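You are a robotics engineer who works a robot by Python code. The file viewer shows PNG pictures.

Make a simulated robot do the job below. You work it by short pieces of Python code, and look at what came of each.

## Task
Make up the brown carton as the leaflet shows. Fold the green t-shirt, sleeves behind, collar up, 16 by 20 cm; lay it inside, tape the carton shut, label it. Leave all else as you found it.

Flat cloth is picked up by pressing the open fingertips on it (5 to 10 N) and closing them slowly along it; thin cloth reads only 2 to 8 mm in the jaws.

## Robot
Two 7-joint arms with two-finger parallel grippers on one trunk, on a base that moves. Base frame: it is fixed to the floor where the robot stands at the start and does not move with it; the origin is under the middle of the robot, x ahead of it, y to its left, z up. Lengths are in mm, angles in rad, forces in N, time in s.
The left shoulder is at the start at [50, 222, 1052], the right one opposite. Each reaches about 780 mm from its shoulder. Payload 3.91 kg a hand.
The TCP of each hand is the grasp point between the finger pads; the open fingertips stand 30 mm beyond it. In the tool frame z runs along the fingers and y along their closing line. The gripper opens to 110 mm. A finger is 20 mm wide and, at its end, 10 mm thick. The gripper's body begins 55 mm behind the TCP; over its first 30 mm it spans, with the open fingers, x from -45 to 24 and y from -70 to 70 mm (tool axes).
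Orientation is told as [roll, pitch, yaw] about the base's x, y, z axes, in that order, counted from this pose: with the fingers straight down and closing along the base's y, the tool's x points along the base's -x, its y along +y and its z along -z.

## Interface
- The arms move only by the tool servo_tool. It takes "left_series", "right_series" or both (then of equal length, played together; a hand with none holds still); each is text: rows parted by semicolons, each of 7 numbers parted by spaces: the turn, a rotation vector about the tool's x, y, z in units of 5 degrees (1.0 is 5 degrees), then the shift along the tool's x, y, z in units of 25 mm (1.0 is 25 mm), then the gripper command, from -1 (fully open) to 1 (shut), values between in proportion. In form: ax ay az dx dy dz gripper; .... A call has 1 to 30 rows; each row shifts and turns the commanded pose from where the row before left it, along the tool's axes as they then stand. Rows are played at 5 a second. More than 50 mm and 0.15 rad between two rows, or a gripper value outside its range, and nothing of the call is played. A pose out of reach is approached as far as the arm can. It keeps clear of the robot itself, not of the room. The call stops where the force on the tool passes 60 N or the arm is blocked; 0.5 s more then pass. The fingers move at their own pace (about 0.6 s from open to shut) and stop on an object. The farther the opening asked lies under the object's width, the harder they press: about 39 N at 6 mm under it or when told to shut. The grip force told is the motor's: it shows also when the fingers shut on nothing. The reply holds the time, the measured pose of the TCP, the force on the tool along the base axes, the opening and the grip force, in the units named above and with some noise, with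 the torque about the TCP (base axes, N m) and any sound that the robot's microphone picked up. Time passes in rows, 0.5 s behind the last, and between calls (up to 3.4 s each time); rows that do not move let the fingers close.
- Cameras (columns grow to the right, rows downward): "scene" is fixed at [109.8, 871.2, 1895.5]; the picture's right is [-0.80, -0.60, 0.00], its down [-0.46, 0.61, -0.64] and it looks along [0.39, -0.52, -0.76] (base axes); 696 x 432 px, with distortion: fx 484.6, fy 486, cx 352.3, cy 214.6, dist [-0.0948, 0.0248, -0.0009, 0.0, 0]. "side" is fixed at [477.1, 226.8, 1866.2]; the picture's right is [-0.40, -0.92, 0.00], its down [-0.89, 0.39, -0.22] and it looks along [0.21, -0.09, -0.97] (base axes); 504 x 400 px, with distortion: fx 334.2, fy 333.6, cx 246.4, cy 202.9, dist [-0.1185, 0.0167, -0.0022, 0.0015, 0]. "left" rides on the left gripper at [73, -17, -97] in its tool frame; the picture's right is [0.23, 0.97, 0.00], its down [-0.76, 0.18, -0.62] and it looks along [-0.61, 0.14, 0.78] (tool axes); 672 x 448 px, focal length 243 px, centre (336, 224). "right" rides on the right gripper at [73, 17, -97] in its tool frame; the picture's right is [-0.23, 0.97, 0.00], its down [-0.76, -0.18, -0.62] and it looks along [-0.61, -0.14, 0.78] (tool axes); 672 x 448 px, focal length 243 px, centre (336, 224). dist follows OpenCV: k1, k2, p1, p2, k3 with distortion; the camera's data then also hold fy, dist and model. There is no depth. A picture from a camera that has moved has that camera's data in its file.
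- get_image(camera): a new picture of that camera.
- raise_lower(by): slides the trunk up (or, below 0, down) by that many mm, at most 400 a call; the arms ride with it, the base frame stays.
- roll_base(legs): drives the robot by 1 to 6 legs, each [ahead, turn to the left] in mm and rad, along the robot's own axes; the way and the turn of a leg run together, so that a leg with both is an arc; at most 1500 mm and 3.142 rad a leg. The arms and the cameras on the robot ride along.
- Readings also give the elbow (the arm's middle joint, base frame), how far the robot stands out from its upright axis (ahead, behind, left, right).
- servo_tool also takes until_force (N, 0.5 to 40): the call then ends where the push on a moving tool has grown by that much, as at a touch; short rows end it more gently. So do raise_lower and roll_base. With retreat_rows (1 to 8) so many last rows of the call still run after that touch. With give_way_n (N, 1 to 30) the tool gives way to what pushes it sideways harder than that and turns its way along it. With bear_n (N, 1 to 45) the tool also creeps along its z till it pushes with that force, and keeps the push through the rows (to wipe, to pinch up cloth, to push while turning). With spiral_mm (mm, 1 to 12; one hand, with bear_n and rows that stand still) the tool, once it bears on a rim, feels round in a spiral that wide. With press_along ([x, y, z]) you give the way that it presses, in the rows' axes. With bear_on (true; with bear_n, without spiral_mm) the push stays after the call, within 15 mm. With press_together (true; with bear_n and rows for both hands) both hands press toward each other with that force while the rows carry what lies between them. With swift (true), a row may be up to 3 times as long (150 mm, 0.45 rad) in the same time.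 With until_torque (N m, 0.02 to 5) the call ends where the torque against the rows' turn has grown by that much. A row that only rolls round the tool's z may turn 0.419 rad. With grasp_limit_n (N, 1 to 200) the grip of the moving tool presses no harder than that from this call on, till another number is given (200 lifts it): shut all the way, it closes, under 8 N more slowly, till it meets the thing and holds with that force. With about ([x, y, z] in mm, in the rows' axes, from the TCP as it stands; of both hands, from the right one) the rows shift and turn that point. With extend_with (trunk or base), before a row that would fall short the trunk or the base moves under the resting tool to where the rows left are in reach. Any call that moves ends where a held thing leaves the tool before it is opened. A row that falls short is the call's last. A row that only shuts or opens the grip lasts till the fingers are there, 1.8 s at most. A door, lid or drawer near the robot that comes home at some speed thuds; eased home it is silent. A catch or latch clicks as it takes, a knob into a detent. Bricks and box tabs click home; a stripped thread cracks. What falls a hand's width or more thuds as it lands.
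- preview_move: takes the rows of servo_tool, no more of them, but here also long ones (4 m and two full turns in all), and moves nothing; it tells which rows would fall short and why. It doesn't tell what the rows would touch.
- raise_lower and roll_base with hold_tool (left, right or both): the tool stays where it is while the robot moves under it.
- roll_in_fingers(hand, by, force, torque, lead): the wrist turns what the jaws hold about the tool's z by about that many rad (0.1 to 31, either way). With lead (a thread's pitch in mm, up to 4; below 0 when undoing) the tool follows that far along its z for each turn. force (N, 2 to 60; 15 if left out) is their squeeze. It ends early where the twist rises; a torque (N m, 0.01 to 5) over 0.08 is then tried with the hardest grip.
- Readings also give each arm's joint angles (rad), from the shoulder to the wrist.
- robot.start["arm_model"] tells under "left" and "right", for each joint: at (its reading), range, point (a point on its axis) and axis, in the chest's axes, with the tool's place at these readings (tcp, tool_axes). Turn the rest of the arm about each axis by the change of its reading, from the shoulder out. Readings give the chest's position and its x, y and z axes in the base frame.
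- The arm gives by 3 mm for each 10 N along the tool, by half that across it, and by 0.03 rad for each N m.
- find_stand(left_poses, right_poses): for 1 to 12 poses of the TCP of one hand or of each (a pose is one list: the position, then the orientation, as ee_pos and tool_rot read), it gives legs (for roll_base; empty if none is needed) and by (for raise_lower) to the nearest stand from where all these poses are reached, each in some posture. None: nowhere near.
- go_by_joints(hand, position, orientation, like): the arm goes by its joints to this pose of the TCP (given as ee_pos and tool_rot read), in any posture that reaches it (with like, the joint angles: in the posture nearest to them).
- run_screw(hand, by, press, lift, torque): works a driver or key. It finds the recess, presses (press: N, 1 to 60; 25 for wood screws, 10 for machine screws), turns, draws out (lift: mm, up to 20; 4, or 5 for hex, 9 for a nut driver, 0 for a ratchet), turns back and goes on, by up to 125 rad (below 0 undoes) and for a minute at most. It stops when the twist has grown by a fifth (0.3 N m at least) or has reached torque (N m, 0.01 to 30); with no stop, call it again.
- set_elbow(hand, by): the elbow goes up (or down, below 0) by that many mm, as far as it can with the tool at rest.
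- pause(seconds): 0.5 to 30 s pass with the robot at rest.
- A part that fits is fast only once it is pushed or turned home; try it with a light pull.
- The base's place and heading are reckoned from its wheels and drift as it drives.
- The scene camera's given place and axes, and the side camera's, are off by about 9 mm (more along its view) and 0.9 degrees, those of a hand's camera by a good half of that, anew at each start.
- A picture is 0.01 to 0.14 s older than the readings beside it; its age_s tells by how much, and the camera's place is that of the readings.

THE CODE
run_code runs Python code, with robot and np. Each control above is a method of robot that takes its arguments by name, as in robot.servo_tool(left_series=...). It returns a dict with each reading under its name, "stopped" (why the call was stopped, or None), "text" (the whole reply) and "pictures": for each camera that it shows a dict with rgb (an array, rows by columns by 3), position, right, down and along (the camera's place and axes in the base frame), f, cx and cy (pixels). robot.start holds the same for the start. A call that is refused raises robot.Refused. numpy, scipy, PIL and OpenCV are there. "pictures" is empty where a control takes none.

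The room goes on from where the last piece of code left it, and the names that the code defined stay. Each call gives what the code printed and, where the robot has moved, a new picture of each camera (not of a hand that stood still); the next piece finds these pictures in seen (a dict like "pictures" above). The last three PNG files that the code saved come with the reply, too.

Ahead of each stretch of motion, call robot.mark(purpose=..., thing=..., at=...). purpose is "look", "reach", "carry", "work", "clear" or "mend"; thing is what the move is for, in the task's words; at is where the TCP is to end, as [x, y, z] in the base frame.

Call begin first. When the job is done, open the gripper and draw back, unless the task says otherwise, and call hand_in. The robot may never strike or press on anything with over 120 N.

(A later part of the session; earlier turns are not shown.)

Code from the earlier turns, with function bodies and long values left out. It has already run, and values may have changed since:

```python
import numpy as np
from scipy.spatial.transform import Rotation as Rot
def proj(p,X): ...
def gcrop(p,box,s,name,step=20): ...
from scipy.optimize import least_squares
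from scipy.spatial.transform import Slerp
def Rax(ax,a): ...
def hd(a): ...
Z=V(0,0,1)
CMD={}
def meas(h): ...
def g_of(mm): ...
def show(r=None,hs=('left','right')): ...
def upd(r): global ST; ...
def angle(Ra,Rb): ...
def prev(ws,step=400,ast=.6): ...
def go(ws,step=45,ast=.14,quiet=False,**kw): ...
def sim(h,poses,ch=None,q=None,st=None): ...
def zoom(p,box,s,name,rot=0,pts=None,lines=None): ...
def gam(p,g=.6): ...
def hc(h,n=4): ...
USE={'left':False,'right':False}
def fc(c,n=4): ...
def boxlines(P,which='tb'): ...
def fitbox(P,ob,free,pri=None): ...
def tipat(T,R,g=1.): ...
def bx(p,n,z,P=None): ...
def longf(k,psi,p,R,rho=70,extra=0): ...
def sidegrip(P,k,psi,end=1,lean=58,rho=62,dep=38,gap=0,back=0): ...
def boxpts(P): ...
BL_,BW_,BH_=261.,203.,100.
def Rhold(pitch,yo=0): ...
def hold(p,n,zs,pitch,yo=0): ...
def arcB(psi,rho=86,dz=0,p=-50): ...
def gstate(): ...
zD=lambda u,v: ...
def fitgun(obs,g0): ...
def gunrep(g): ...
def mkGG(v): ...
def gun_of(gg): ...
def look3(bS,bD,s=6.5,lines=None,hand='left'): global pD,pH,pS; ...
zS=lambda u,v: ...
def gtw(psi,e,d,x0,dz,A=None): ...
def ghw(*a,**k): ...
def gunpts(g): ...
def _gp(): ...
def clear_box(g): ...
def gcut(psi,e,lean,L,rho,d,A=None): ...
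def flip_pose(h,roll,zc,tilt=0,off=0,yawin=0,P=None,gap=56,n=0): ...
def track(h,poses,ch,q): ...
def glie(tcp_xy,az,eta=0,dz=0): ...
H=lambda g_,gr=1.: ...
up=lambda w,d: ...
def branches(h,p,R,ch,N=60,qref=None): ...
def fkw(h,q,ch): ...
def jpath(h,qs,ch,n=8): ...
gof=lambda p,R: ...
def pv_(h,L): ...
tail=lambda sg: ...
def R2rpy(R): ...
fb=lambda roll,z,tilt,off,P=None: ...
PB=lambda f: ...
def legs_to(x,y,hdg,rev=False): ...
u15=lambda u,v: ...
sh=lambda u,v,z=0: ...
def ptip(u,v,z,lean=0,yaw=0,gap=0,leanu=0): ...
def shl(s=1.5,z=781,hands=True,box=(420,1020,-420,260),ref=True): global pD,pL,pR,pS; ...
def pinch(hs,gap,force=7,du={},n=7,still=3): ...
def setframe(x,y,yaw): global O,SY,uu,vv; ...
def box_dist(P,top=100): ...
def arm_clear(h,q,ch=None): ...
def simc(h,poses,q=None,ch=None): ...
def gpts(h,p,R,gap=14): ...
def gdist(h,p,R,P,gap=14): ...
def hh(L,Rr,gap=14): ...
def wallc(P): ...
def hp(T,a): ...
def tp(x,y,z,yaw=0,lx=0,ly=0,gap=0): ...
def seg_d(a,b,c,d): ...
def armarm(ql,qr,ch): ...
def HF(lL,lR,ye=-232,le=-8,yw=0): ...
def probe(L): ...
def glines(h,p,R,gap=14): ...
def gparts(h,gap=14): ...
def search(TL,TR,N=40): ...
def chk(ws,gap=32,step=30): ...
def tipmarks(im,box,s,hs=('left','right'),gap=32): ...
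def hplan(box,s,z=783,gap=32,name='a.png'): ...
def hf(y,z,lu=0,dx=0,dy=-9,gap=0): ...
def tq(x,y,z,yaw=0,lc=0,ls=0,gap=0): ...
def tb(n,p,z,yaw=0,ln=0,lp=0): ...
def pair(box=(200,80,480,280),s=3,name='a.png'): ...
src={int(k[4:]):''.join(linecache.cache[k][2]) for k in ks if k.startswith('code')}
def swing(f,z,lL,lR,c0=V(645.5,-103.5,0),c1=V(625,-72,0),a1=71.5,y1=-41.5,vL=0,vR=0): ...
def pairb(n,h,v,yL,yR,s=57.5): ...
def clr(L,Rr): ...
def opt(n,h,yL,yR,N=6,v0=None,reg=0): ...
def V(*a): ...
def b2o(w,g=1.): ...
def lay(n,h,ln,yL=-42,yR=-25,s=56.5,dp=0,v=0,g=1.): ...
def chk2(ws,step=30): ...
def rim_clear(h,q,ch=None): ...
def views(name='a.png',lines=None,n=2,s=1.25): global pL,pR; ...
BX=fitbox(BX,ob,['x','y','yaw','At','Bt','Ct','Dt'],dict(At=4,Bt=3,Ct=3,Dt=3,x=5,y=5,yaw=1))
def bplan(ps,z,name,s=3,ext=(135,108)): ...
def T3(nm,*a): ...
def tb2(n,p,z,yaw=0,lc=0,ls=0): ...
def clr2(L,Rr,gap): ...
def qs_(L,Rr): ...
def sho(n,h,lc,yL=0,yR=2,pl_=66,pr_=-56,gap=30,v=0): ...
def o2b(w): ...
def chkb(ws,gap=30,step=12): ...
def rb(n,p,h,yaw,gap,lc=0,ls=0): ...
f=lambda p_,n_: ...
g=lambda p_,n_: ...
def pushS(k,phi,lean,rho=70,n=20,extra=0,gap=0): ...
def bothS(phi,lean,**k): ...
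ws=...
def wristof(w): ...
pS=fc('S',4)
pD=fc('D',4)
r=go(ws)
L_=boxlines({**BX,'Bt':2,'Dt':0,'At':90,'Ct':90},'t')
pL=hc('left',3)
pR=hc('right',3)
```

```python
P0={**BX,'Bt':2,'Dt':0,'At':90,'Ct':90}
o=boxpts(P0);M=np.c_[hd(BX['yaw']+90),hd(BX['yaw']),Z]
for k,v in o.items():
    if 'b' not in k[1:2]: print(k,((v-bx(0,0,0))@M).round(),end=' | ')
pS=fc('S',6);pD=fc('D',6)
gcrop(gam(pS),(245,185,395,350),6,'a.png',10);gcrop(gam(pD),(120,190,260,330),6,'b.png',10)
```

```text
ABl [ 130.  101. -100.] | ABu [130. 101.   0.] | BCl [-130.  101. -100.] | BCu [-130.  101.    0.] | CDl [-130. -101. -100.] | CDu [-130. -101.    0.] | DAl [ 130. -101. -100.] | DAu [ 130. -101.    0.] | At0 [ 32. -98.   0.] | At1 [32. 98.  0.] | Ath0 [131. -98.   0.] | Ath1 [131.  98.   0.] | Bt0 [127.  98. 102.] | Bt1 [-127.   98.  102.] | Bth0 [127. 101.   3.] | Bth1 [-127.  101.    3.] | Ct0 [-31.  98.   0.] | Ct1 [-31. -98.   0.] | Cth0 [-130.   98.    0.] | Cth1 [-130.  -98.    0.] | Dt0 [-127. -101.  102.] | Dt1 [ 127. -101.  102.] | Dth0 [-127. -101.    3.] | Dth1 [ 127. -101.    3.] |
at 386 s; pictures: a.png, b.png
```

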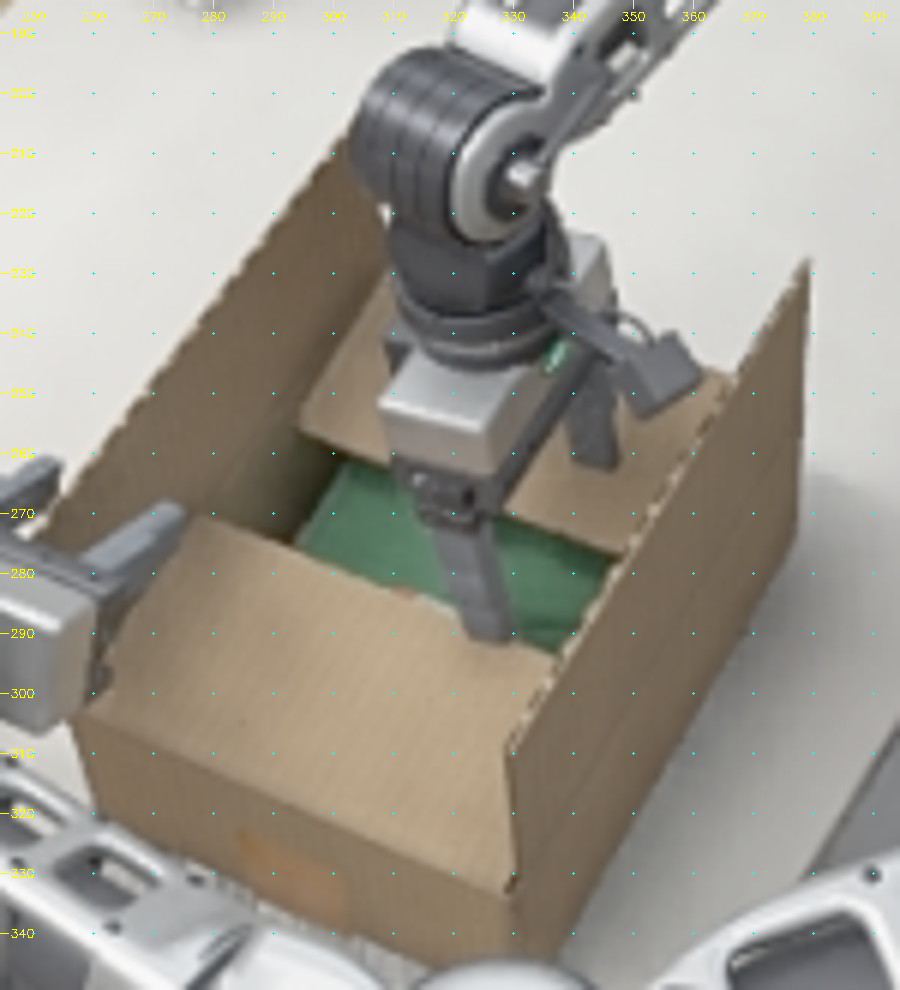

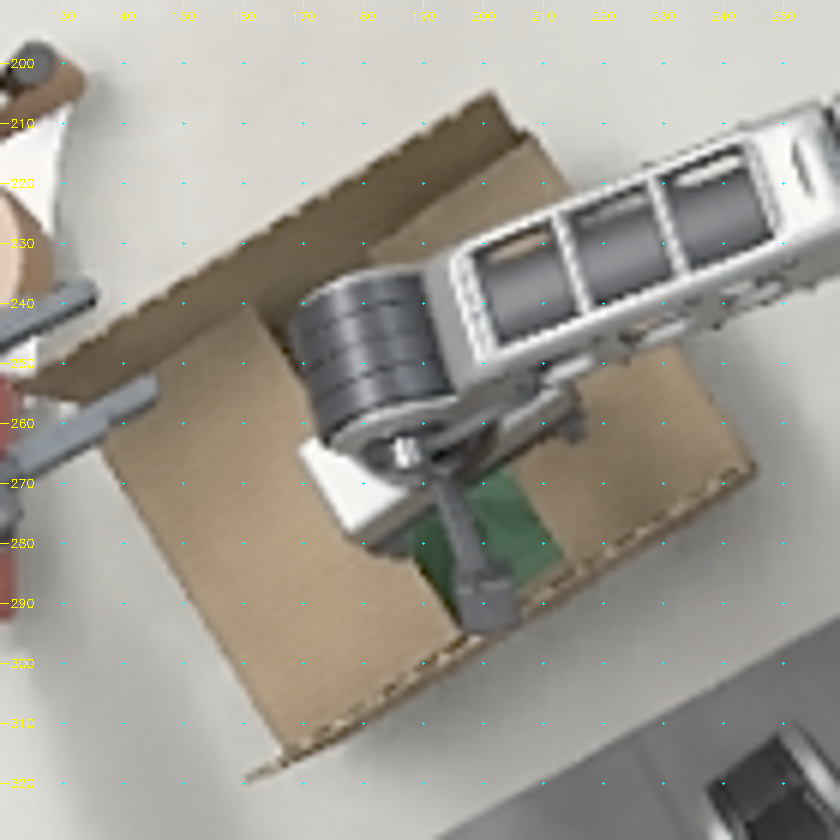

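```python
fR=lambda x_,y_:(50+x_/1.8-.5,y_/1.8-.5)
fL=lambda x_,y_:(150+x_/2.5-.5,y_/2.5-.5)
ob=[(pR,'Cth1',fR(95,228)),(pR,'Ct1',fR(437,170)),(pR,'At0',fR(659,115)),(pL,'At0',fL(903,540)),
    (pD,'Bt1',(201.5,204.5)),(pD,'Bt0',(122.5,253)),(pD,'Dt1',(160.5,319.5)),(pD,'BCu',(208,211.5)),(pD,'CDu',(245.5,268)),(pD,'At1',(161.5,240.5)),
    (pS,'Dt0',(379.3,227.5)),(pS,'Dt1',(328.7,308.5)),(pS,'Dth1',(329.7,333)),(pS,'Ct0',(294.5,256))]
P1=fitbox(P0,ob,['x','y','yaw','At','Ct','Bt','Dt'],dict(Bt=4,Dt=4,At=5,Ct=5))
P2=fitbox(P0,ob[:4],['x','y','yaw','At','Ct'],dict(At=5,Ct=5))
print(((V(P1['x'],P1['y'],0)-V(BX['x'],BX['y'],0))@M).round(1),((V(P2['x'],P2['y'],0)-V(BX['x'],BX['y'],0))@M).round(1))
L_=boxlines(P1,'t')
zoom(gam(pL),(150,0,560,300),2.5,'a.png',lines=L_)
zoom(gam(pR),(50,0,660,330),1.8,'b.png',lines=L_)
```

```text
{'x': 601.7, 'y': 362.4, 'z': 783.5, 'yaw': 7.7, 'th': 90.0, 'At': 91.3, 'Ct': 103.0, 'Bt': 1.4, 'Dt': -0.2, 'rx': 0.0, 'ry': 0.0, 'FL': 99.5, 'H': 100.0, 'L': 261.0, 'W': 203.0}
res [-0.   6.4 -2.  -1.2  1.4 -0.3 -0.3  1.8  2.2 -0.8  0.   0.1 -1.4  0.2  0.6 -1.3 -0.9 -0.1  1.4 -1.   0.5 -0.4 -0.4  0.8  0.3 -1.6 -0.6 -1.2]
{'x': 601.9, 'y': 361.5, 'z': 783.5, 'yaw': 6.9, 'th': 90.0, 'At': 90.9, 'Ct': 96.4, 'Bt': 2.0, 'Dt': 0.0, 'rx': 0.0, 'ry': 0.0, 'FL': 99.5, 'H': 100.0, 'L': 261.0, 'W': 203.0}
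res [-1.4  2.4 -0.7 -3.2  2.9  0.7 -0.2  1.9]
[13.2  1.2  0. ] [12.2  1.2  0. ]
at 386 s; pictures: a.png, b.png
```

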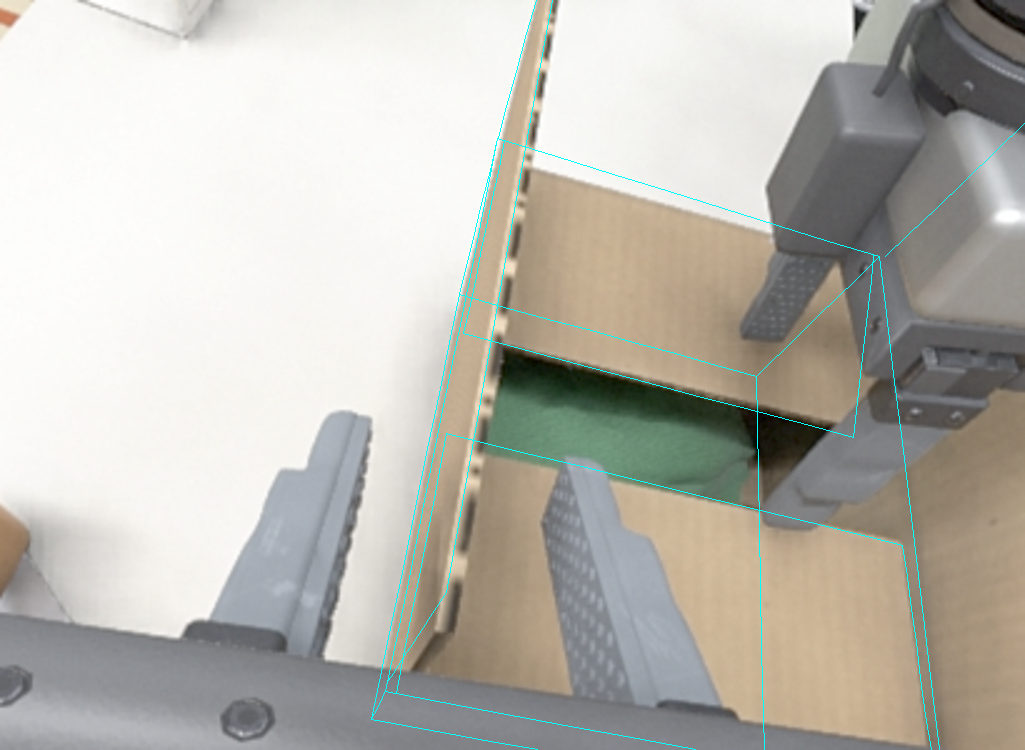

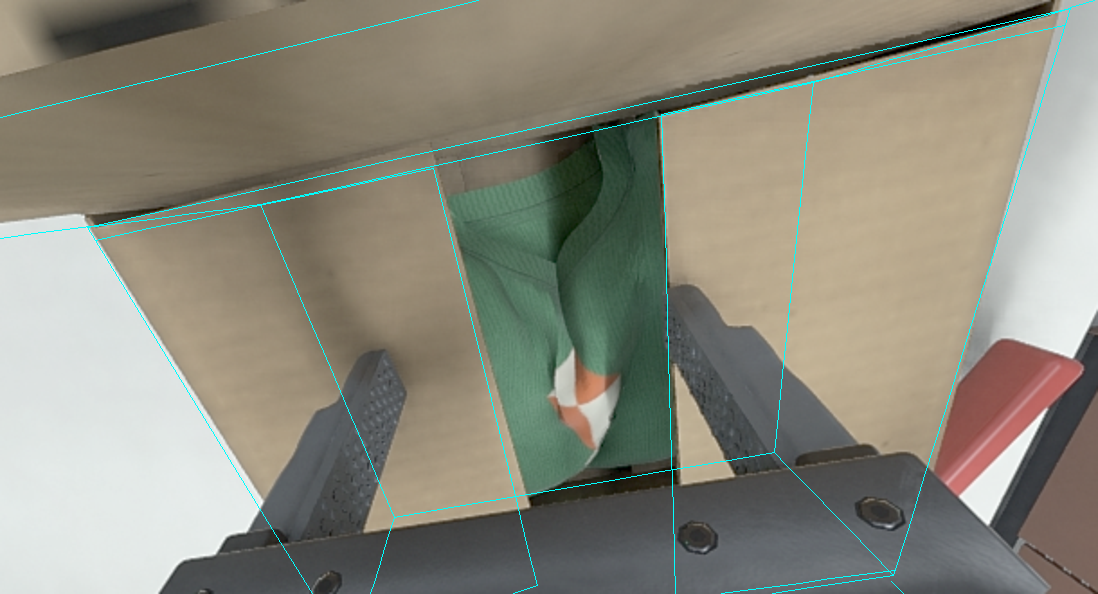

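```python
def fitbox2(P,ob,ln,free,pri=None):
    sg=dict(x=50,y=50,z=3,yaw=20,th=20,rx=2,ry=2);sg.update(pri or {})
    def f(v):
        o=boxpts({**P,**dict(zip(free,v))});e=[]
        for p,k1,k2,uvs in ln:
            a,b=proj(p,np.array([o[k1],o[k2]]));d=(b-a)/np.linalg.norm(b-a)
            e+=[float(d[0]*(u[1]-a[1])-d[1]*(u[0]-a[0])) for u in uvs]
        return np.concatenate([proj(p,o[k])[0]-uv for p,k,uv in ob]+[e]+[[(a-P.get(k,0))/sg.get(k,30) for k,a in zip(free,v)]])
    s=least_squares(f,[P.get(k,0.) for k in free],loss='soft_l1');Q={**P,**dict(zip(free,s.x))}
    print({k:round(float(Q[k]),1) for k in free});print('res',s.fun[:-len(free)].round(1));return Q
ln=[(pL,'BCu','CDu',[fL(535,170),fL(770,232)]),(pL,'Ct0','Ct1',[fL(505,345),fL(830,425)]),(pL,'At0','At1',[fL(485,455),fL(760,510)]),
    (pR,'Ct0','Ct1',[fR(437,170),fR(528,505)]),(pR,'At0','At1',[fR(659,115),fR(679,480)]),(pR,'BCu','CDu',[fR(100,245),fR(262,500)]),(pR,'ABu','DAu',[fR(1055,20),fR(937,470)]),
    (pL,'Bt0','Bt1',[fL(445,630),fL(550,5)])]
P3=fitbox2(P1,ob[2:],ln,['x','y','yaw','th','At','Ct','Bt','Dt','rx','ry','z'],dict(Bt=4,Dt=4,At=8,Ct=8))
L_=boxlines(P3,'t')
zoom(gam(pL),(150,0,560,300),2.5,'a.png',lines=L_)
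zoom(gam(pR),(50,0,660,330),1.8,'b.png',lines=L_)
```

```text
{'x': 599.1, 'y': 364.8, 'yaw': 8.0, 'th': 91.7, 'At': 89.9, 'Ct': 98.5, 'Bt': -0.4, 'Dt': 1.8, 'rx': 0.2, 'ry': -0.3, 'z': 782.1}
res [-0.3  0.2  0.1  0.7  0.4  0.2 -1.5  1.5 -0.7 -0.1 -0.6  0.4 -0.2  0.3 -0.4 -0.   0.3 -0.4  0.1  0.6  1.8 -1.1 -0.6  0.1  3.5  1.5 -0.4  0.4 -0.8  0.5  1.9
  0.5 -0.3  1.3 -1.  -1.4 -0.8  1.7  0.   0.1]
at 386 s; pictures: a.png, b.png
```

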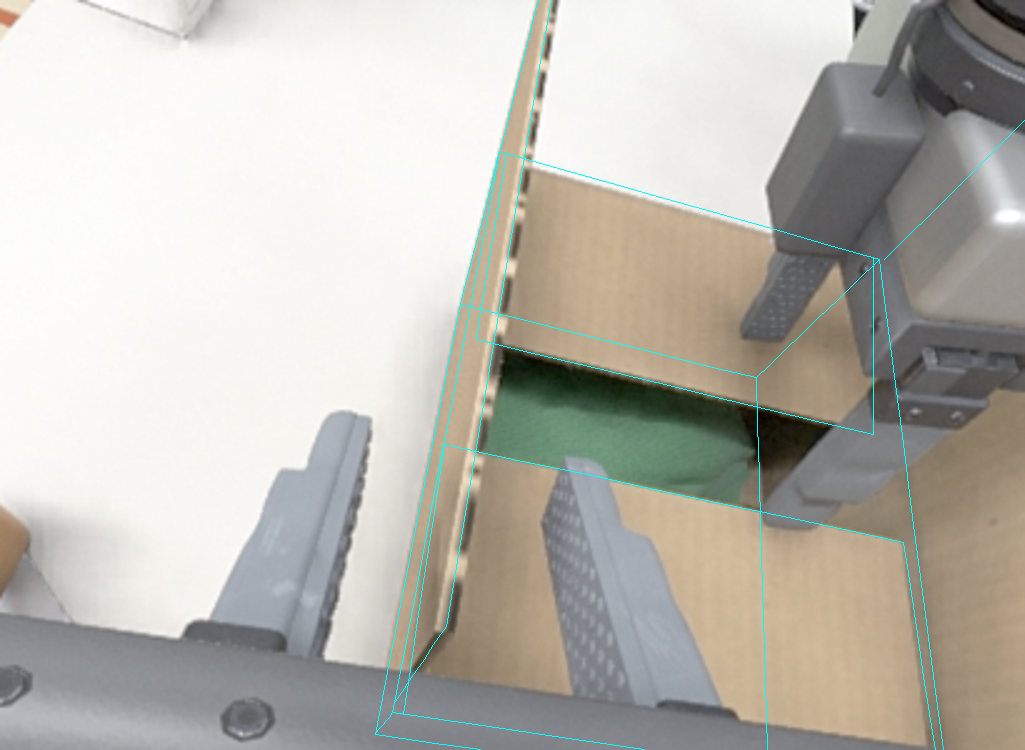

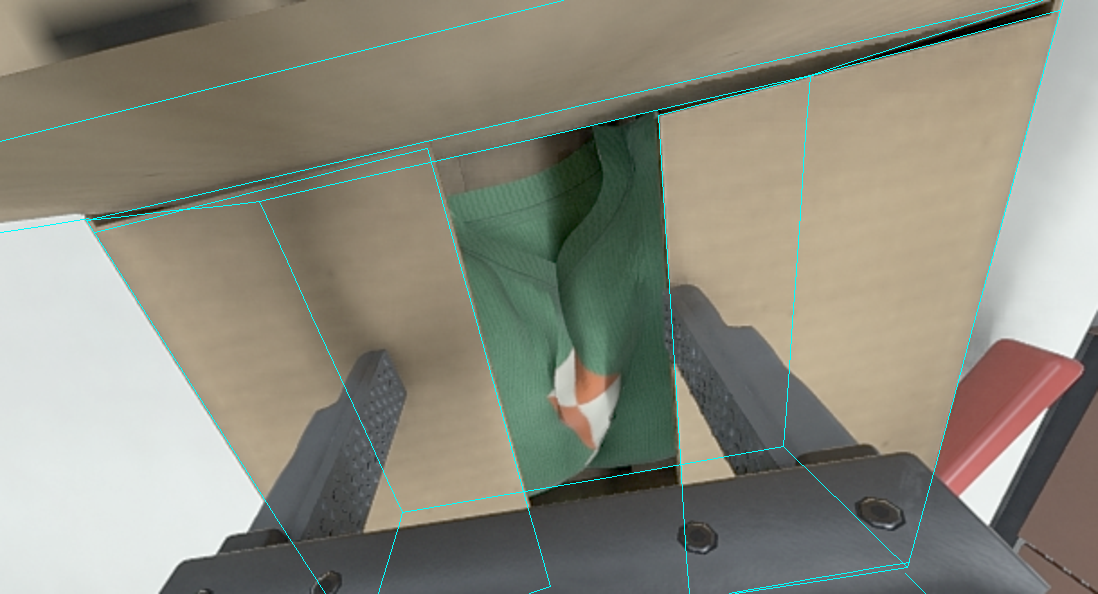

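```python
BX0=dict(BX)
BX={**BX,'x':P3['x'],'y':P3['y'],'yaw':8.0,'z':783.0}
pl,Rl=meas('left');T=pl+28*Rl[:,2]
Mn=np.c_[hd(BX['yaw']+90),hd(BX['yaw']),Z];print('left tip in box',((T-bx(0,0,0))@Mn).round(1))
BX2={**BX,'x':601.,'y':355.,'yaw':9.5}
mid={**BX,'x':600.,'y':360.,'yaw':8.7}
sg=lambda P,a,**k:sidegrip(P,'B',a,dep=46,rho=65,**k)
print(sg(BX,0)[0],pl)
wsA=[{'left':sg(BX,0,gap=20),'n':1},{'left':sg(BX,1),'n':2,'gnow':1},{'left':sg(mid,8),'n':2},{'left':sg(BX2,18),'n':2}]+[{'left':sg(BX2,a)} for a in (26,34,42,50,57,64,70)]
prev(wsA)
BXs=dict(BX);BX=dict(BX2)
def sl(Ra_,Rb_,t): return Slerp([0,1],Rot.from_matrix([Ra_,Rb_]))(t).as_matrix()
Rr=meas('right')[1];RP=Rhold(62,15)
print('turn',np.degrees(angle(Rr,RP)),Rot.from_matrix(Rr.T@RP).as_rotvec().round(2))
LR=[tipat(bx(-3,-45,50),Rr,g_of(60)),tipat(bx(-10,-62,122),sl(Rr,RP,.25),g_of(10)),tipat(bx(-28,-118,128),sl(Rr,RP,.75)),longf('D',0,-40,RP,rho=80,extra=10),
    longf('D',5,-42,Rhold(58,15),rho=80),longf('D',20,-45,Rhold(52,15),rho=80),longf('D',36,-48,Rhold(45,15),rho=80),longf('D',52,-50,Rhold(39,15),rho=82),hold(-50,-8,48,36,15),arcB(70,dz=6)]
print(pv_('right',LR+[arcB(90)]))
sim('right',LR+[arcB(90)])
print([round(hh(sg(BX2,70),w,14)) for w in LR])
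for w in LR+[arcB(90)]:
    G_=(gpts('right',w[0],w[1],10)-bx(0,0,0))@np.c_[hd(BX['yaw']+90),hd(BX['yaw']),Z]
    m=(abs(G_[:,1]+101.5)<14)&(abs(G_[:,0])<135)
    print(((w[0]+28*w[1][:,2]-bx(0,0,0))@np.c_[hd(BX['yaw']+90),hd(BX['yaw']),Z]).round(),'lowest over near wall',G_[m,2].min().round() if m.any() else None)
BX=BXs
```

```text
left tip in box [84.1 98.8 69.8]
[685.  482.9 965.8] [680.8 485.2 967.5]
11 rows: every row is in reach
turn 91.86833614233568 [-0.7 -0.4  1.4]
12 rows: every row is in reach
right [562.1 343.6 960.5] q [1.75, -0.1, -1.68, 1.22, -1.18, 1.48, -1.83] elbow [ 560.   50. 1161.] worst 0.0
right [ 544.   329.4 1032.3] q [1.91, 0.06, -1.61, 1.5, -1.16, 1.37, -1.32] elbow [ 562.    3. 1210.] worst 0.0
right [ 482.8  297.9 1036.4] q [2.09, 0.17, -1.64, 2.04, -1.51, 1.16, -0.05] elbow [ 546.  -33. 1257.] worst 0.0
right [477.5 286.4 989.9] q [2.06, 0.08, -1.74, 2.18, -1.81, 1.23, 0.61] elbow [ 546.   -5. 1250.] worst 0.0
right [493.3 287.  989.4] q [2.05, 0.08, -1.77, 2.18, -1.89, 1.25, 0.61] elbow [ 548.   -7. 1247.] worst 0.0
right [513.2 287.3 985. ] q [2.04, 0.08, -1.82, 2.19, -2.02, 1.28, 0.64] elbow [ 550.   -5. 1243.] worst 0.0
right [533.4 287.7 972.9] q [2.01, 0.06, -1.9, 2.19, -2.2, 1.33, 0.69] elbow [ 553.    2. 1234.] worst 0.0
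right [549.9 288.4 957.9] q [1.97, 0.03, -1.99, 2.18, -2.36, 1.37, 0.75] elbow [ 556.   11. 1221.] worst 0.0
right [588.1 294.8 952.6] q [1.93, 0.06, -2.03, 2.09, -2.46, 1.32, 0.68] elbow [ 563.    1. 1208.] worst 0.0
right [616.9 299.6 944.4] q [1.87, 0.1, -2.04, 2.01, -2.5, 1.26, 0.6] elbow [ 570.   -9. 1191.] worst 0.0
right [611.3 298.7 909.1] q [1.77, 0.08, -2.08, 1.99, -2.61, 1.29, 0.64] elbow [ 576.   -2. 1162.] worst 0.0
[93, 128, 157, 164, 165, 160, 147, 136, 120, 115]
[ -3. -45.  50.] lowest over near wall 173.0
[-10. -62. 122.] lowest over near wall 196.0
[ -28. -118.  128.] lowest over near wall 125.0
[ -40. -120.   83.] lowest over near wall 83.0
[ -42. -103.   83.] lowest over near wall 72.0
[-45. -81.  81.] lowest over near wall 68.0
[-48. -59.  71.] lowest over near wall 85.0
[-50. -40.  58.] lowest over near wall 67.0
[-50.  -1.  54.] lowest over near wall 53.0
[-50.  28.  46.] lowest over near wall 64.0
[-50.  23.  10.] lowest over near wall 23.0
at 386 s; pictures: scene, side
```

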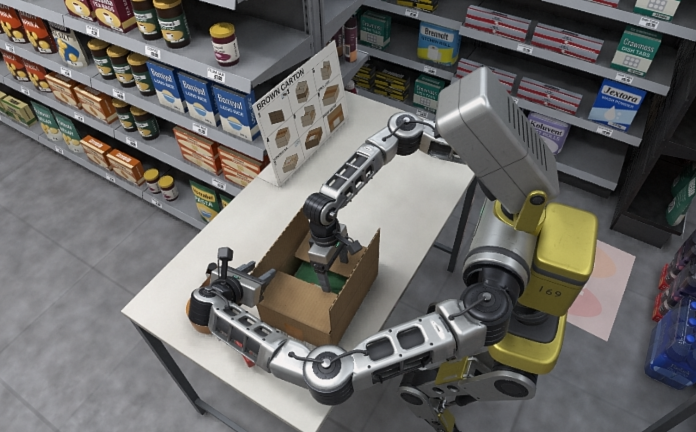

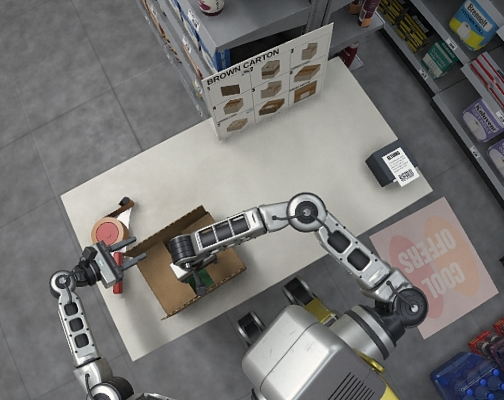

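```python
robot.mark(purpose='work',thing='brown carton (far long flap)',at=[float(v) for v in sg(BX2,70)[0]])
r=go(wsA);show(hs=['right'])
BX={**BX2,'Bt':70,'Dt':0,'At':90,'Ct':90}
L_=boxlines(BX,'t')
pR=hc('right',3);pD=fc('D',4)
zoom(gam(pR),(50,0,660,330),1.8,'b.png',lines=L_)
zoom(gam(pD),(110,180,270,335),5.5,'a.png',lines=L_)
```

```text
t 388.9 stopped: None base [191.2, 147.8, 0.211] chest [191.4, 149.2, 1111.6]
left [608.2 468.3 913.4] rpy [-78.4  17.4  42. ] F [-1.2 10.6  1.3] M [0.0, 0.54, -0.6] gap 3.0 gf 39.1 q [0.72, 1.23, -1.06, 1.71, -0.28, 0.64, -3.02] elb [219.0, 663.0, 1031.0]
  >> left joints allow a turn about the tool's z of: [0.524, -6.283] | stops so far: 2
  rows 14 / 14 err {'left': [5.7, 1.6]}
t 388.9 stopped: None base [191.2, 147.8, 0.211] chest [191.4, 149.2, 1111.6]
right [570.6 337.3 910. ] rpy [ 3.1  9.8 10.6] F [ 2.3 -9.2  0.9] M [-0.3, 0.11, -0.35] gap 88.9 gf 0.1 q [1.67, -0.1, -1.76, 1.22, -1.22, 1.41, -1.85] elb [564.0, 50.0, 1137.0]
  >> left joints allow a turn about the tool's z of: [0.524, -6.283] | stops so far: 2
at 389 s; pictures: scene, right, left, side, b.png, a.png
```

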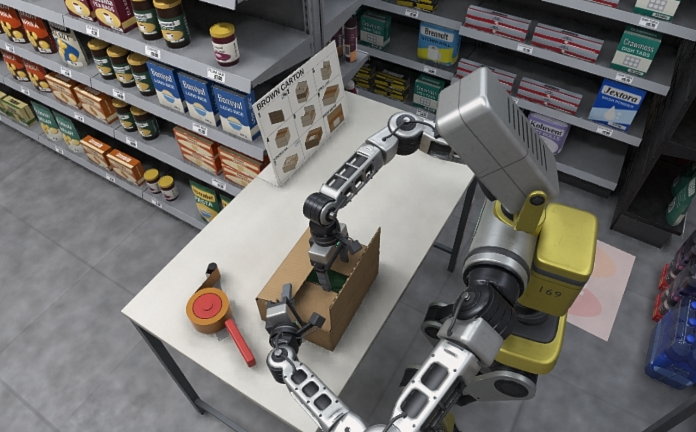

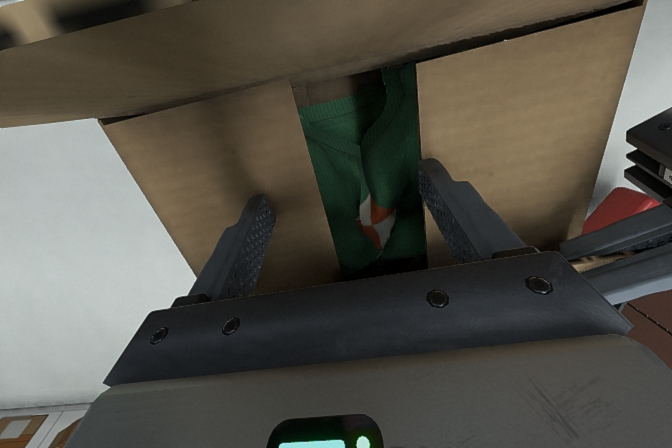

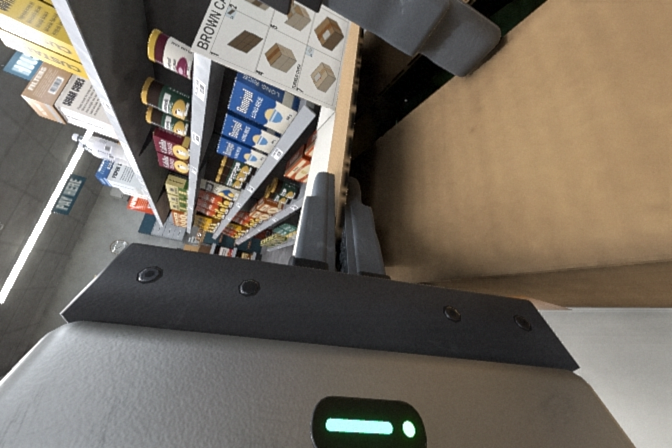

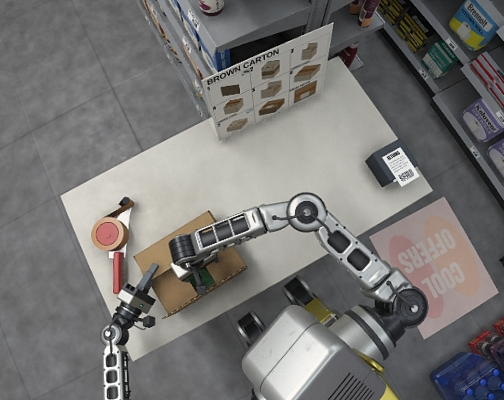

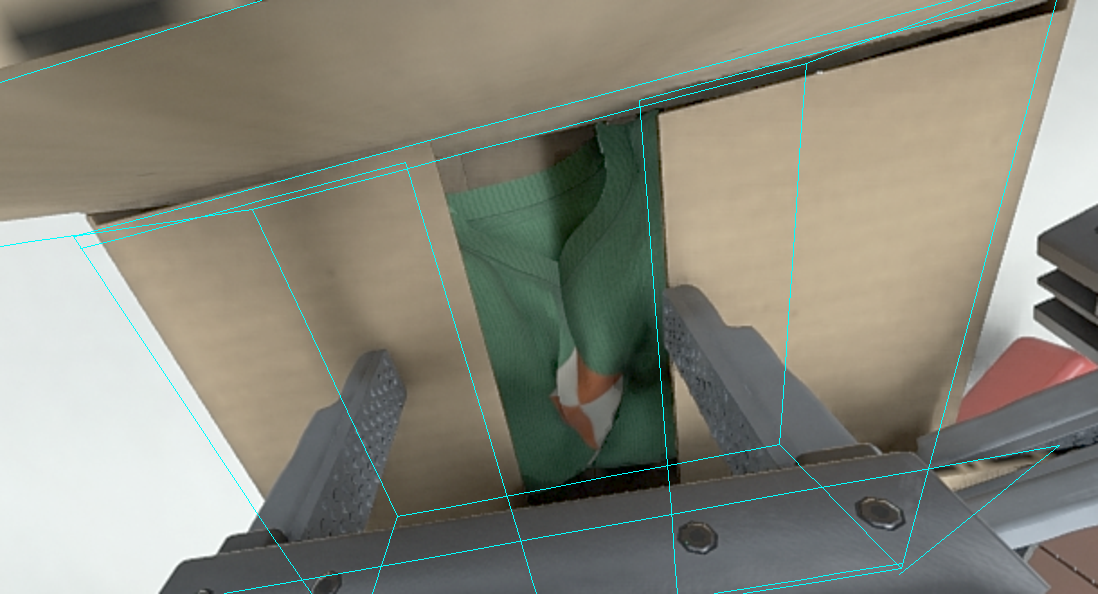

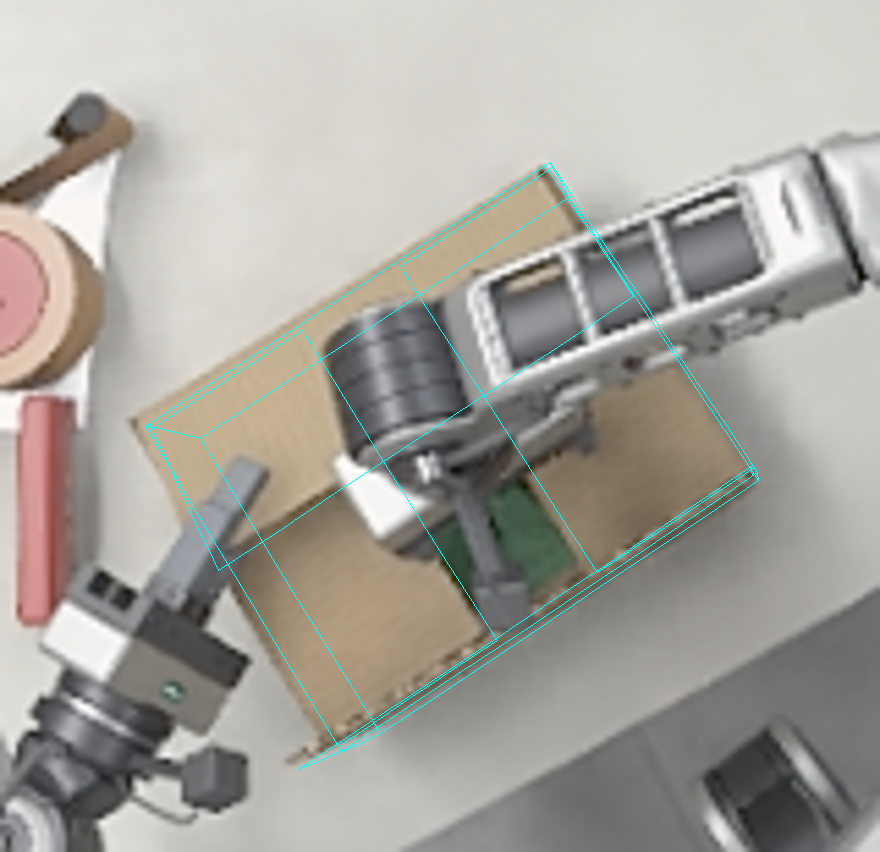

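```python
USE['left']=True;USE['right']=False
pr,Rr=meas('right')
robot.mark(purpose='reach',thing='brown carton (near long flap)',at=[float(v) for v in LR[3][0]])
r=go([{'right':(pr+3*Z,Rr,g_of(66)),'n':1,'gnow':1}]+[{'right':w} for w in LR[:4]],quiet=True)
if not r['stopped']:
    robot.mark(purpose='work',thing='brown carton (near long flap)',at=[float(v) for v in LR[-1][0]])
    USE['right']=True
    r=go([{'right':w} for w in LR[4:]])
show(hs=['left'])
L_=boxlines({**BX,'Dt':60},'t')
pR=hc('right',3);pD=fc('D',4)
zoom(gam(pR),(100,0,600,300),2.2,'b.png',90,lines=L_)
zoom(gam(pD),(110,180,270,335),5.5,'a.png',lines=L_)
```

```text
t 393.8 stopped: None base [191.2, 147.8, 0.211] chest [191.8, 149.2, 1112.2]
right [615.1 303.3 943.8] rpy [ 55.2   9.7 -68. ] F [-1.6  2.1  1.8] M [-0.14, -0.3, -0.04] gap 0.0 gf 30.3 q [2.13, -0.08, -2.25, 2.0, -2.43, 1.06, 0.9] elb [530.0, 34.0, 1258.0]
  >> right joints allow a turn about the tool's z of: [2.967, -1.047] | stops so far: 2
  rows 6 / 6 err {'right': [4.1, 1.0]}
t 393.8 stopped: None base [191.2, 147.8, 0.211] chest [191.8, 149.2, 1112.2]
left [611.2 463.9 913.7] rpy [-79.6  17.8  43.5] F [ 2.8 -0.2  1.8] M [-0.44, 0.39, 0.68] gap 3.0 gf 38.7 q [0.69, 1.22, -1.04, 1.74, -0.25, 0.59, -3.04] elb [218.0, 662.0, 1027.0]
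  >> right joints allow a turn about the tool's z of: [2.967, -1.047] | stops so far: 2
at 394 s; pictures: scene, right, left, side, b.png, a.png
```

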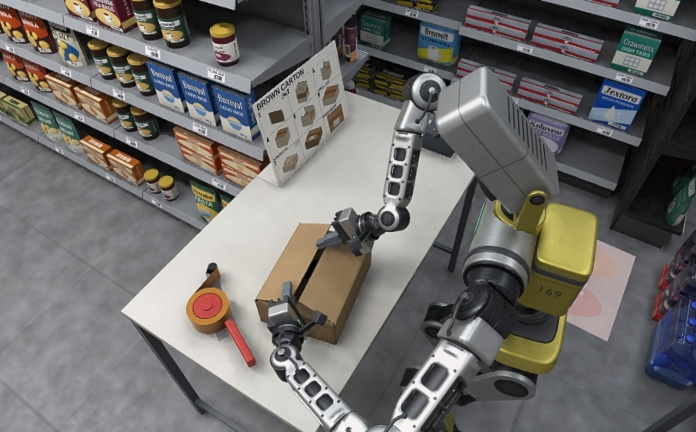

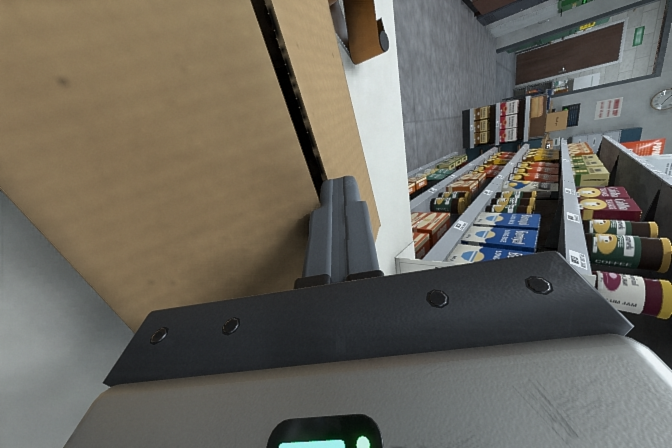

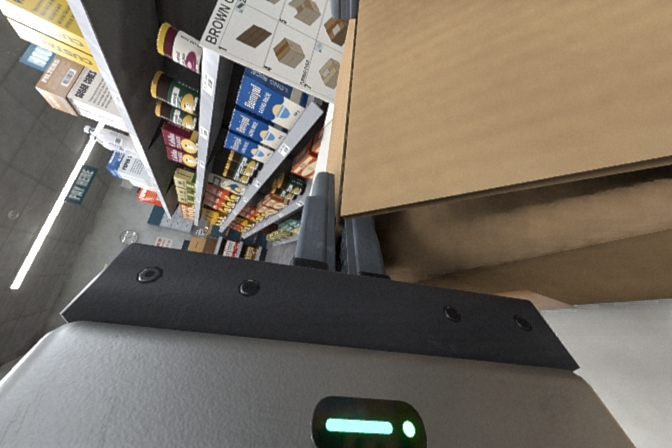

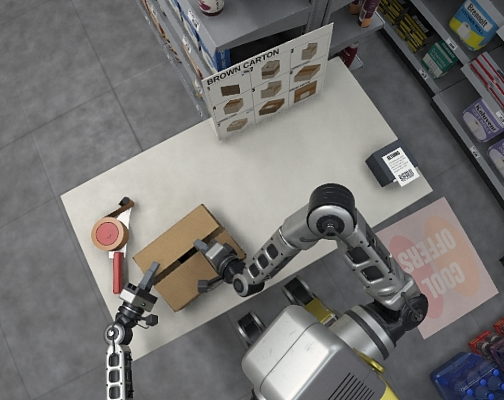

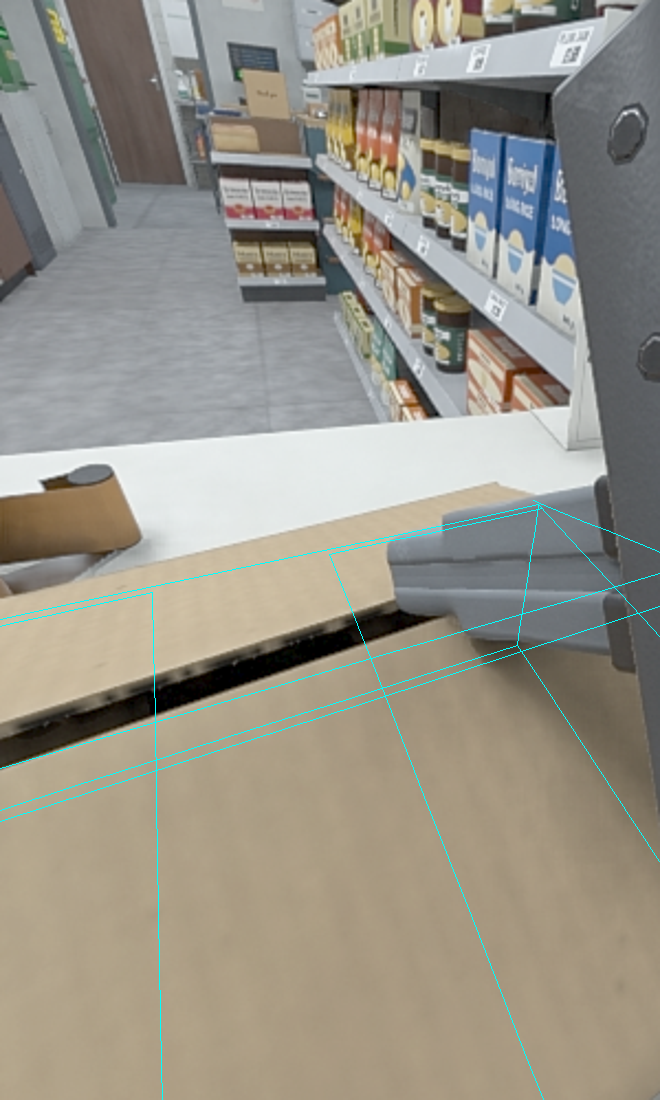

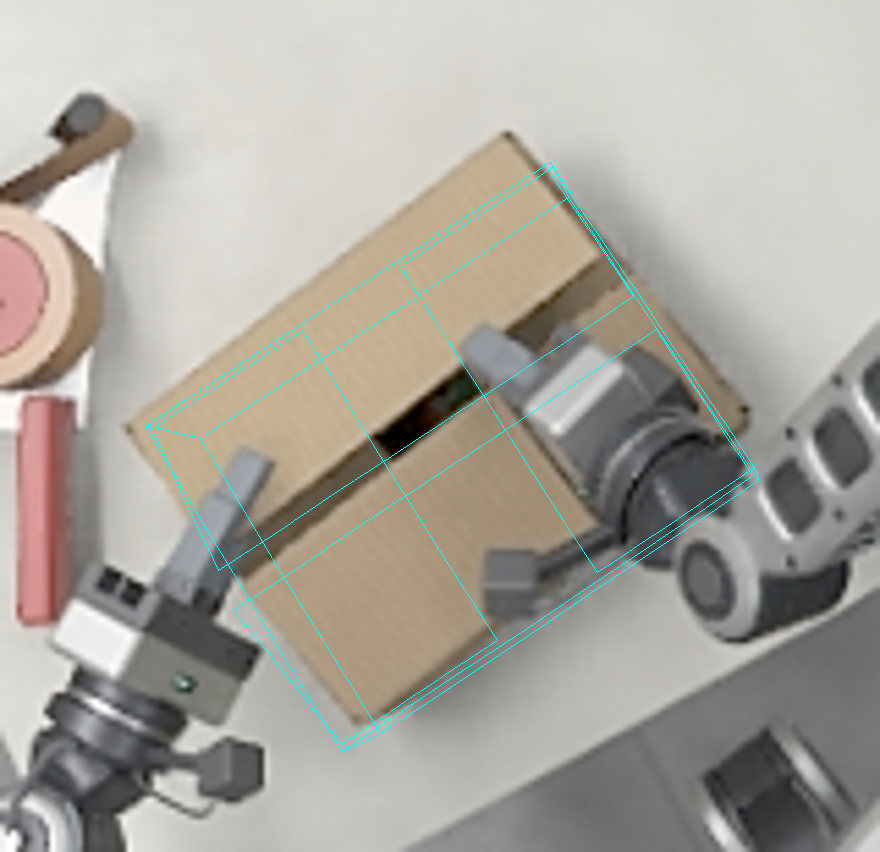

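```python
fD=lambda x_,y_:(110+x_/5.5-.5,180+y_/5.5-.5)
fRr=lambda x_,y_:(100+(1100-y_)/2.2-.5,x_/2.2-.5)
pL=hc('left',3);pS=fc('S',6)
ob=[(pD,'BCu',fD(508,131)),(pD,'ABu',fD(124,428)),(pD,'CDu',fD(750,412)),(pD,'DAu',fD(358,724)),(pD,'Bt1',fD(600,258)),(pD,'Dt1',fD(240,578)),(pL,'Dt1',(341,217)),(pR,'Bth1',fRr(497,484))]
ln=[(pR,'Bt0','Bt1',[fRr(5,735),fRr(390,608)]),(pR,'Dt0','Dt1',[fRr(5,768),fRr(440,620)]),(pR,'Bth0','Bth1',[fRr(5,598)])]
P3=fitbox2({**BX,'Dt':68,'yaw':15},ob,ln,['x','y','yaw','th','Bt','Dt'],dict(Bt=4,Dt=10))
L_=boxlines(P3,'t')
zoom(gam(pR),(100,0,600,300),2.2,'b.png',90,lines=L_)
zoom(gam(pD),(110,180,270,335),5.5,'a.png',lines=L_)
zoom(gam(pS),(240,200,400,360),5.5,'c.png',lines=L_)
Mn=np.c_[hd(P3['yaw']+90),hd(P3['yaw']),Z]
for h in('left','right'):
    p_,R_=meas(h);print(h,((p_+28*R_[:,2]-bx(0,0,0,P3))@Mn).round(1))
```

```text
{'x': 616.4, 'y': 354.9, 'yaw': 13.7, 'th': 92.0, 'Bt': 71.3, 'Dt': 64.4}
res [ 0.9  0.7  0.8 -0.4  0.2  1.1 -0.1  0.4  1.1  0.6 -0.2  1.2  0.2 -0.2  2.2 -1.1  0.7 -0.8  0.2 -0.3  1.9]
left [82.5 33.2 25.9]
right [-43.8   8.9  45. ]
at 394 s; pictures: b.png, a.png, c.png
```

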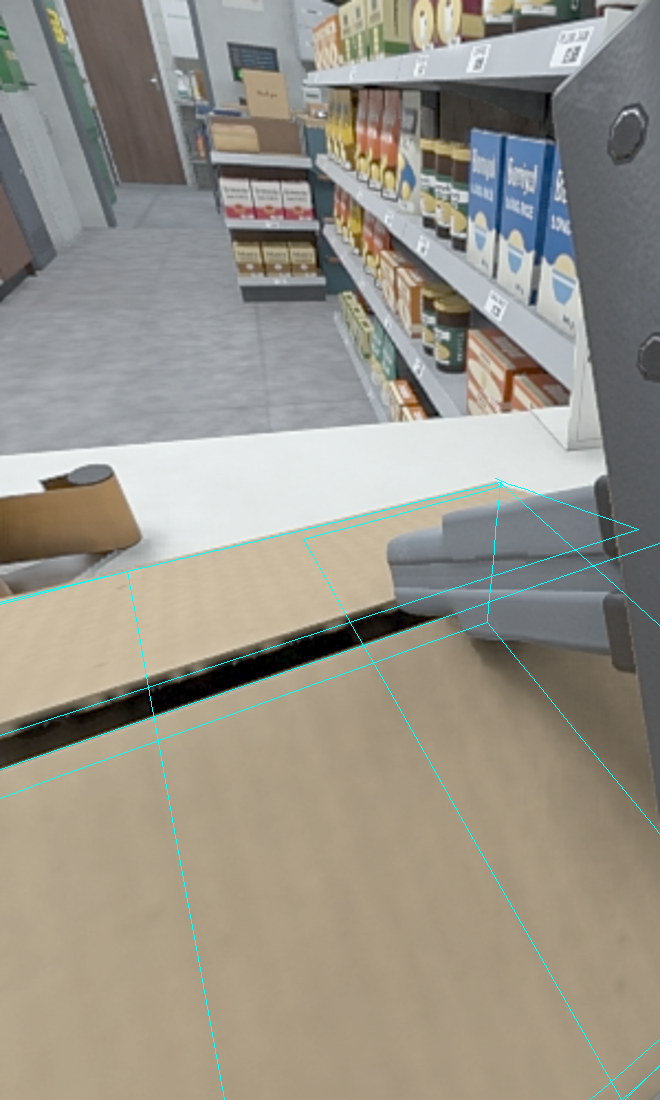

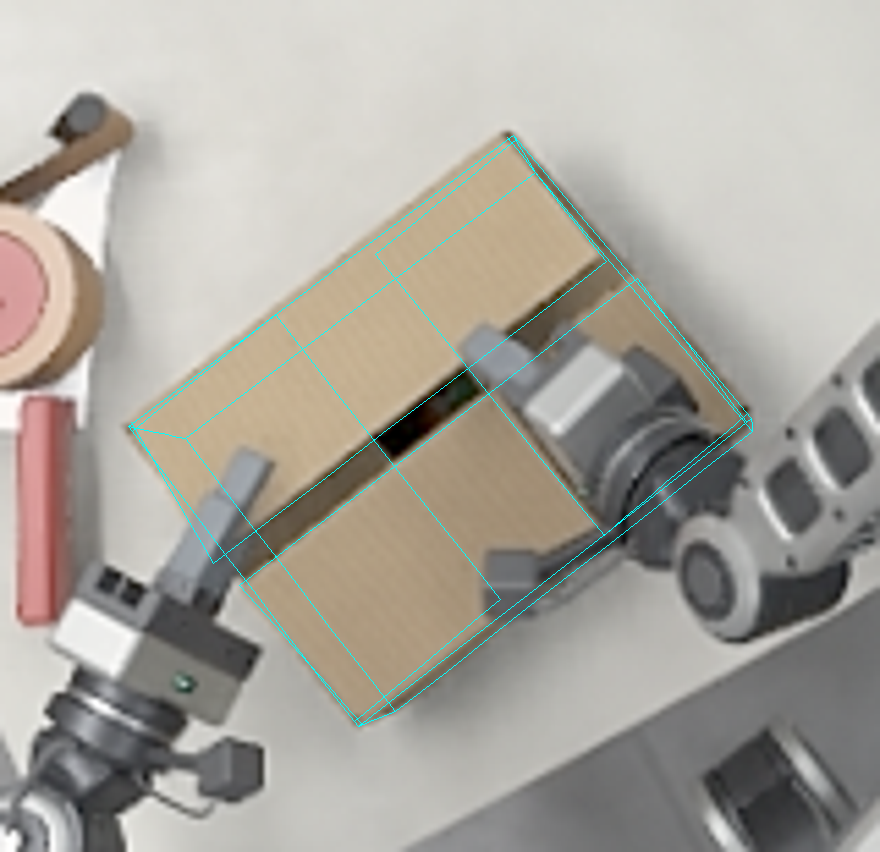

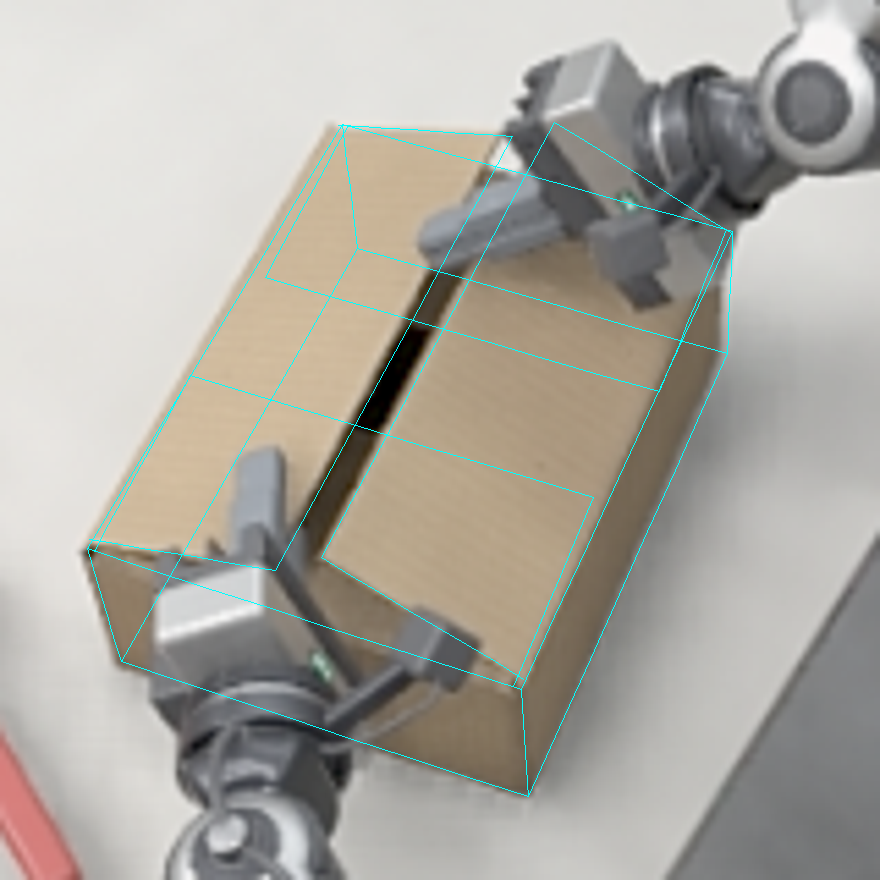

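```python
BX={**BX,'x':P3['x'],'y':P3['y'],'yaw':13.7}
def about(pose_,c,axis,deg):
    Q=Rax(axis,deg);return (c+Q@(pose_[0]-c),Q@pose_[1])
hB=bx(0,BW_/2,3);pv=hd(BX['yaw']+90)
L0=CMD['left'];t_=about(L0,hB,pv,-6);print(L0[0],t_[0])
ws=[{'left':(*about(L0,hB,pv,-3),1.),'right':hold(-46,5,37,36,13),'n':2},{'left':(*about(L0,hB,pv,-6.5),1.),'right':hold(-47,11,31,36,13),'n':2},{'right':hold(-47,15,27.5,36,13),'n':2}]
print(CMD['right'][0],[w['right'][0] for w in ws])
USE['left']=USE['right']=True
r=go(ws)
L_=boxlines({**BX,'Bt':77,'Dt':72},'t')
pR=hc('right',3);pD=fc('D',4)
zoom(gam(pR),(220,80,440,300),4,'b.png',90,lines=L_)
zoom(gam(pD),(110,180,270,335),5.5,'a.png',lines=L_)
```

```text
[609.8 462.9 913.3] [607.5 462.3 904.6]
[616.9 299.6 944.4] [array([619.2, 301.7, 941.7]), array([625.2, 302.2, 935.7]), array([629.1, 303.1, 932.2])]
t 395.6 stopped: None base [191.2, 147.8, 0.211] chest [191.3, 149.2, 1112.1]
left [608.6 463.5 903.9] rpy [-83.   11.7  43.3] F [4.9 1.2 1.2] M [-0.34, 0.07, 0.86] gap 3.0 gf 38.7 q [0.34, 1.1, -0.63, 1.72, -0.47, 0.63, -3.04] elb [202.0, 645.0, 981.0]
right [626.  306.3 932.8] rpy [ 55.    8.6 -65.2] F [-4.6  0.8  3.7] M [-0.3, -0.17, -0.06] gap 0.0 gf 30.6 q [2.1, -0.07, -2.28, 1.97, -2.49, 1.0, 0.86] elb [536.0, 32.0, 1249.0]
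  >> left joints allow a turn about the tool's z of: [0.349, -6.283] | right joints allow a turn about the tool's z of: [2.967, -0.873] | stops so far: 2
  rows 6 / 6 err {'left': [1.8, 1.4], 'right': [4.5, 1.1]}
at 396 s; pictures: scene, right, left, side, b.png, a.png
```

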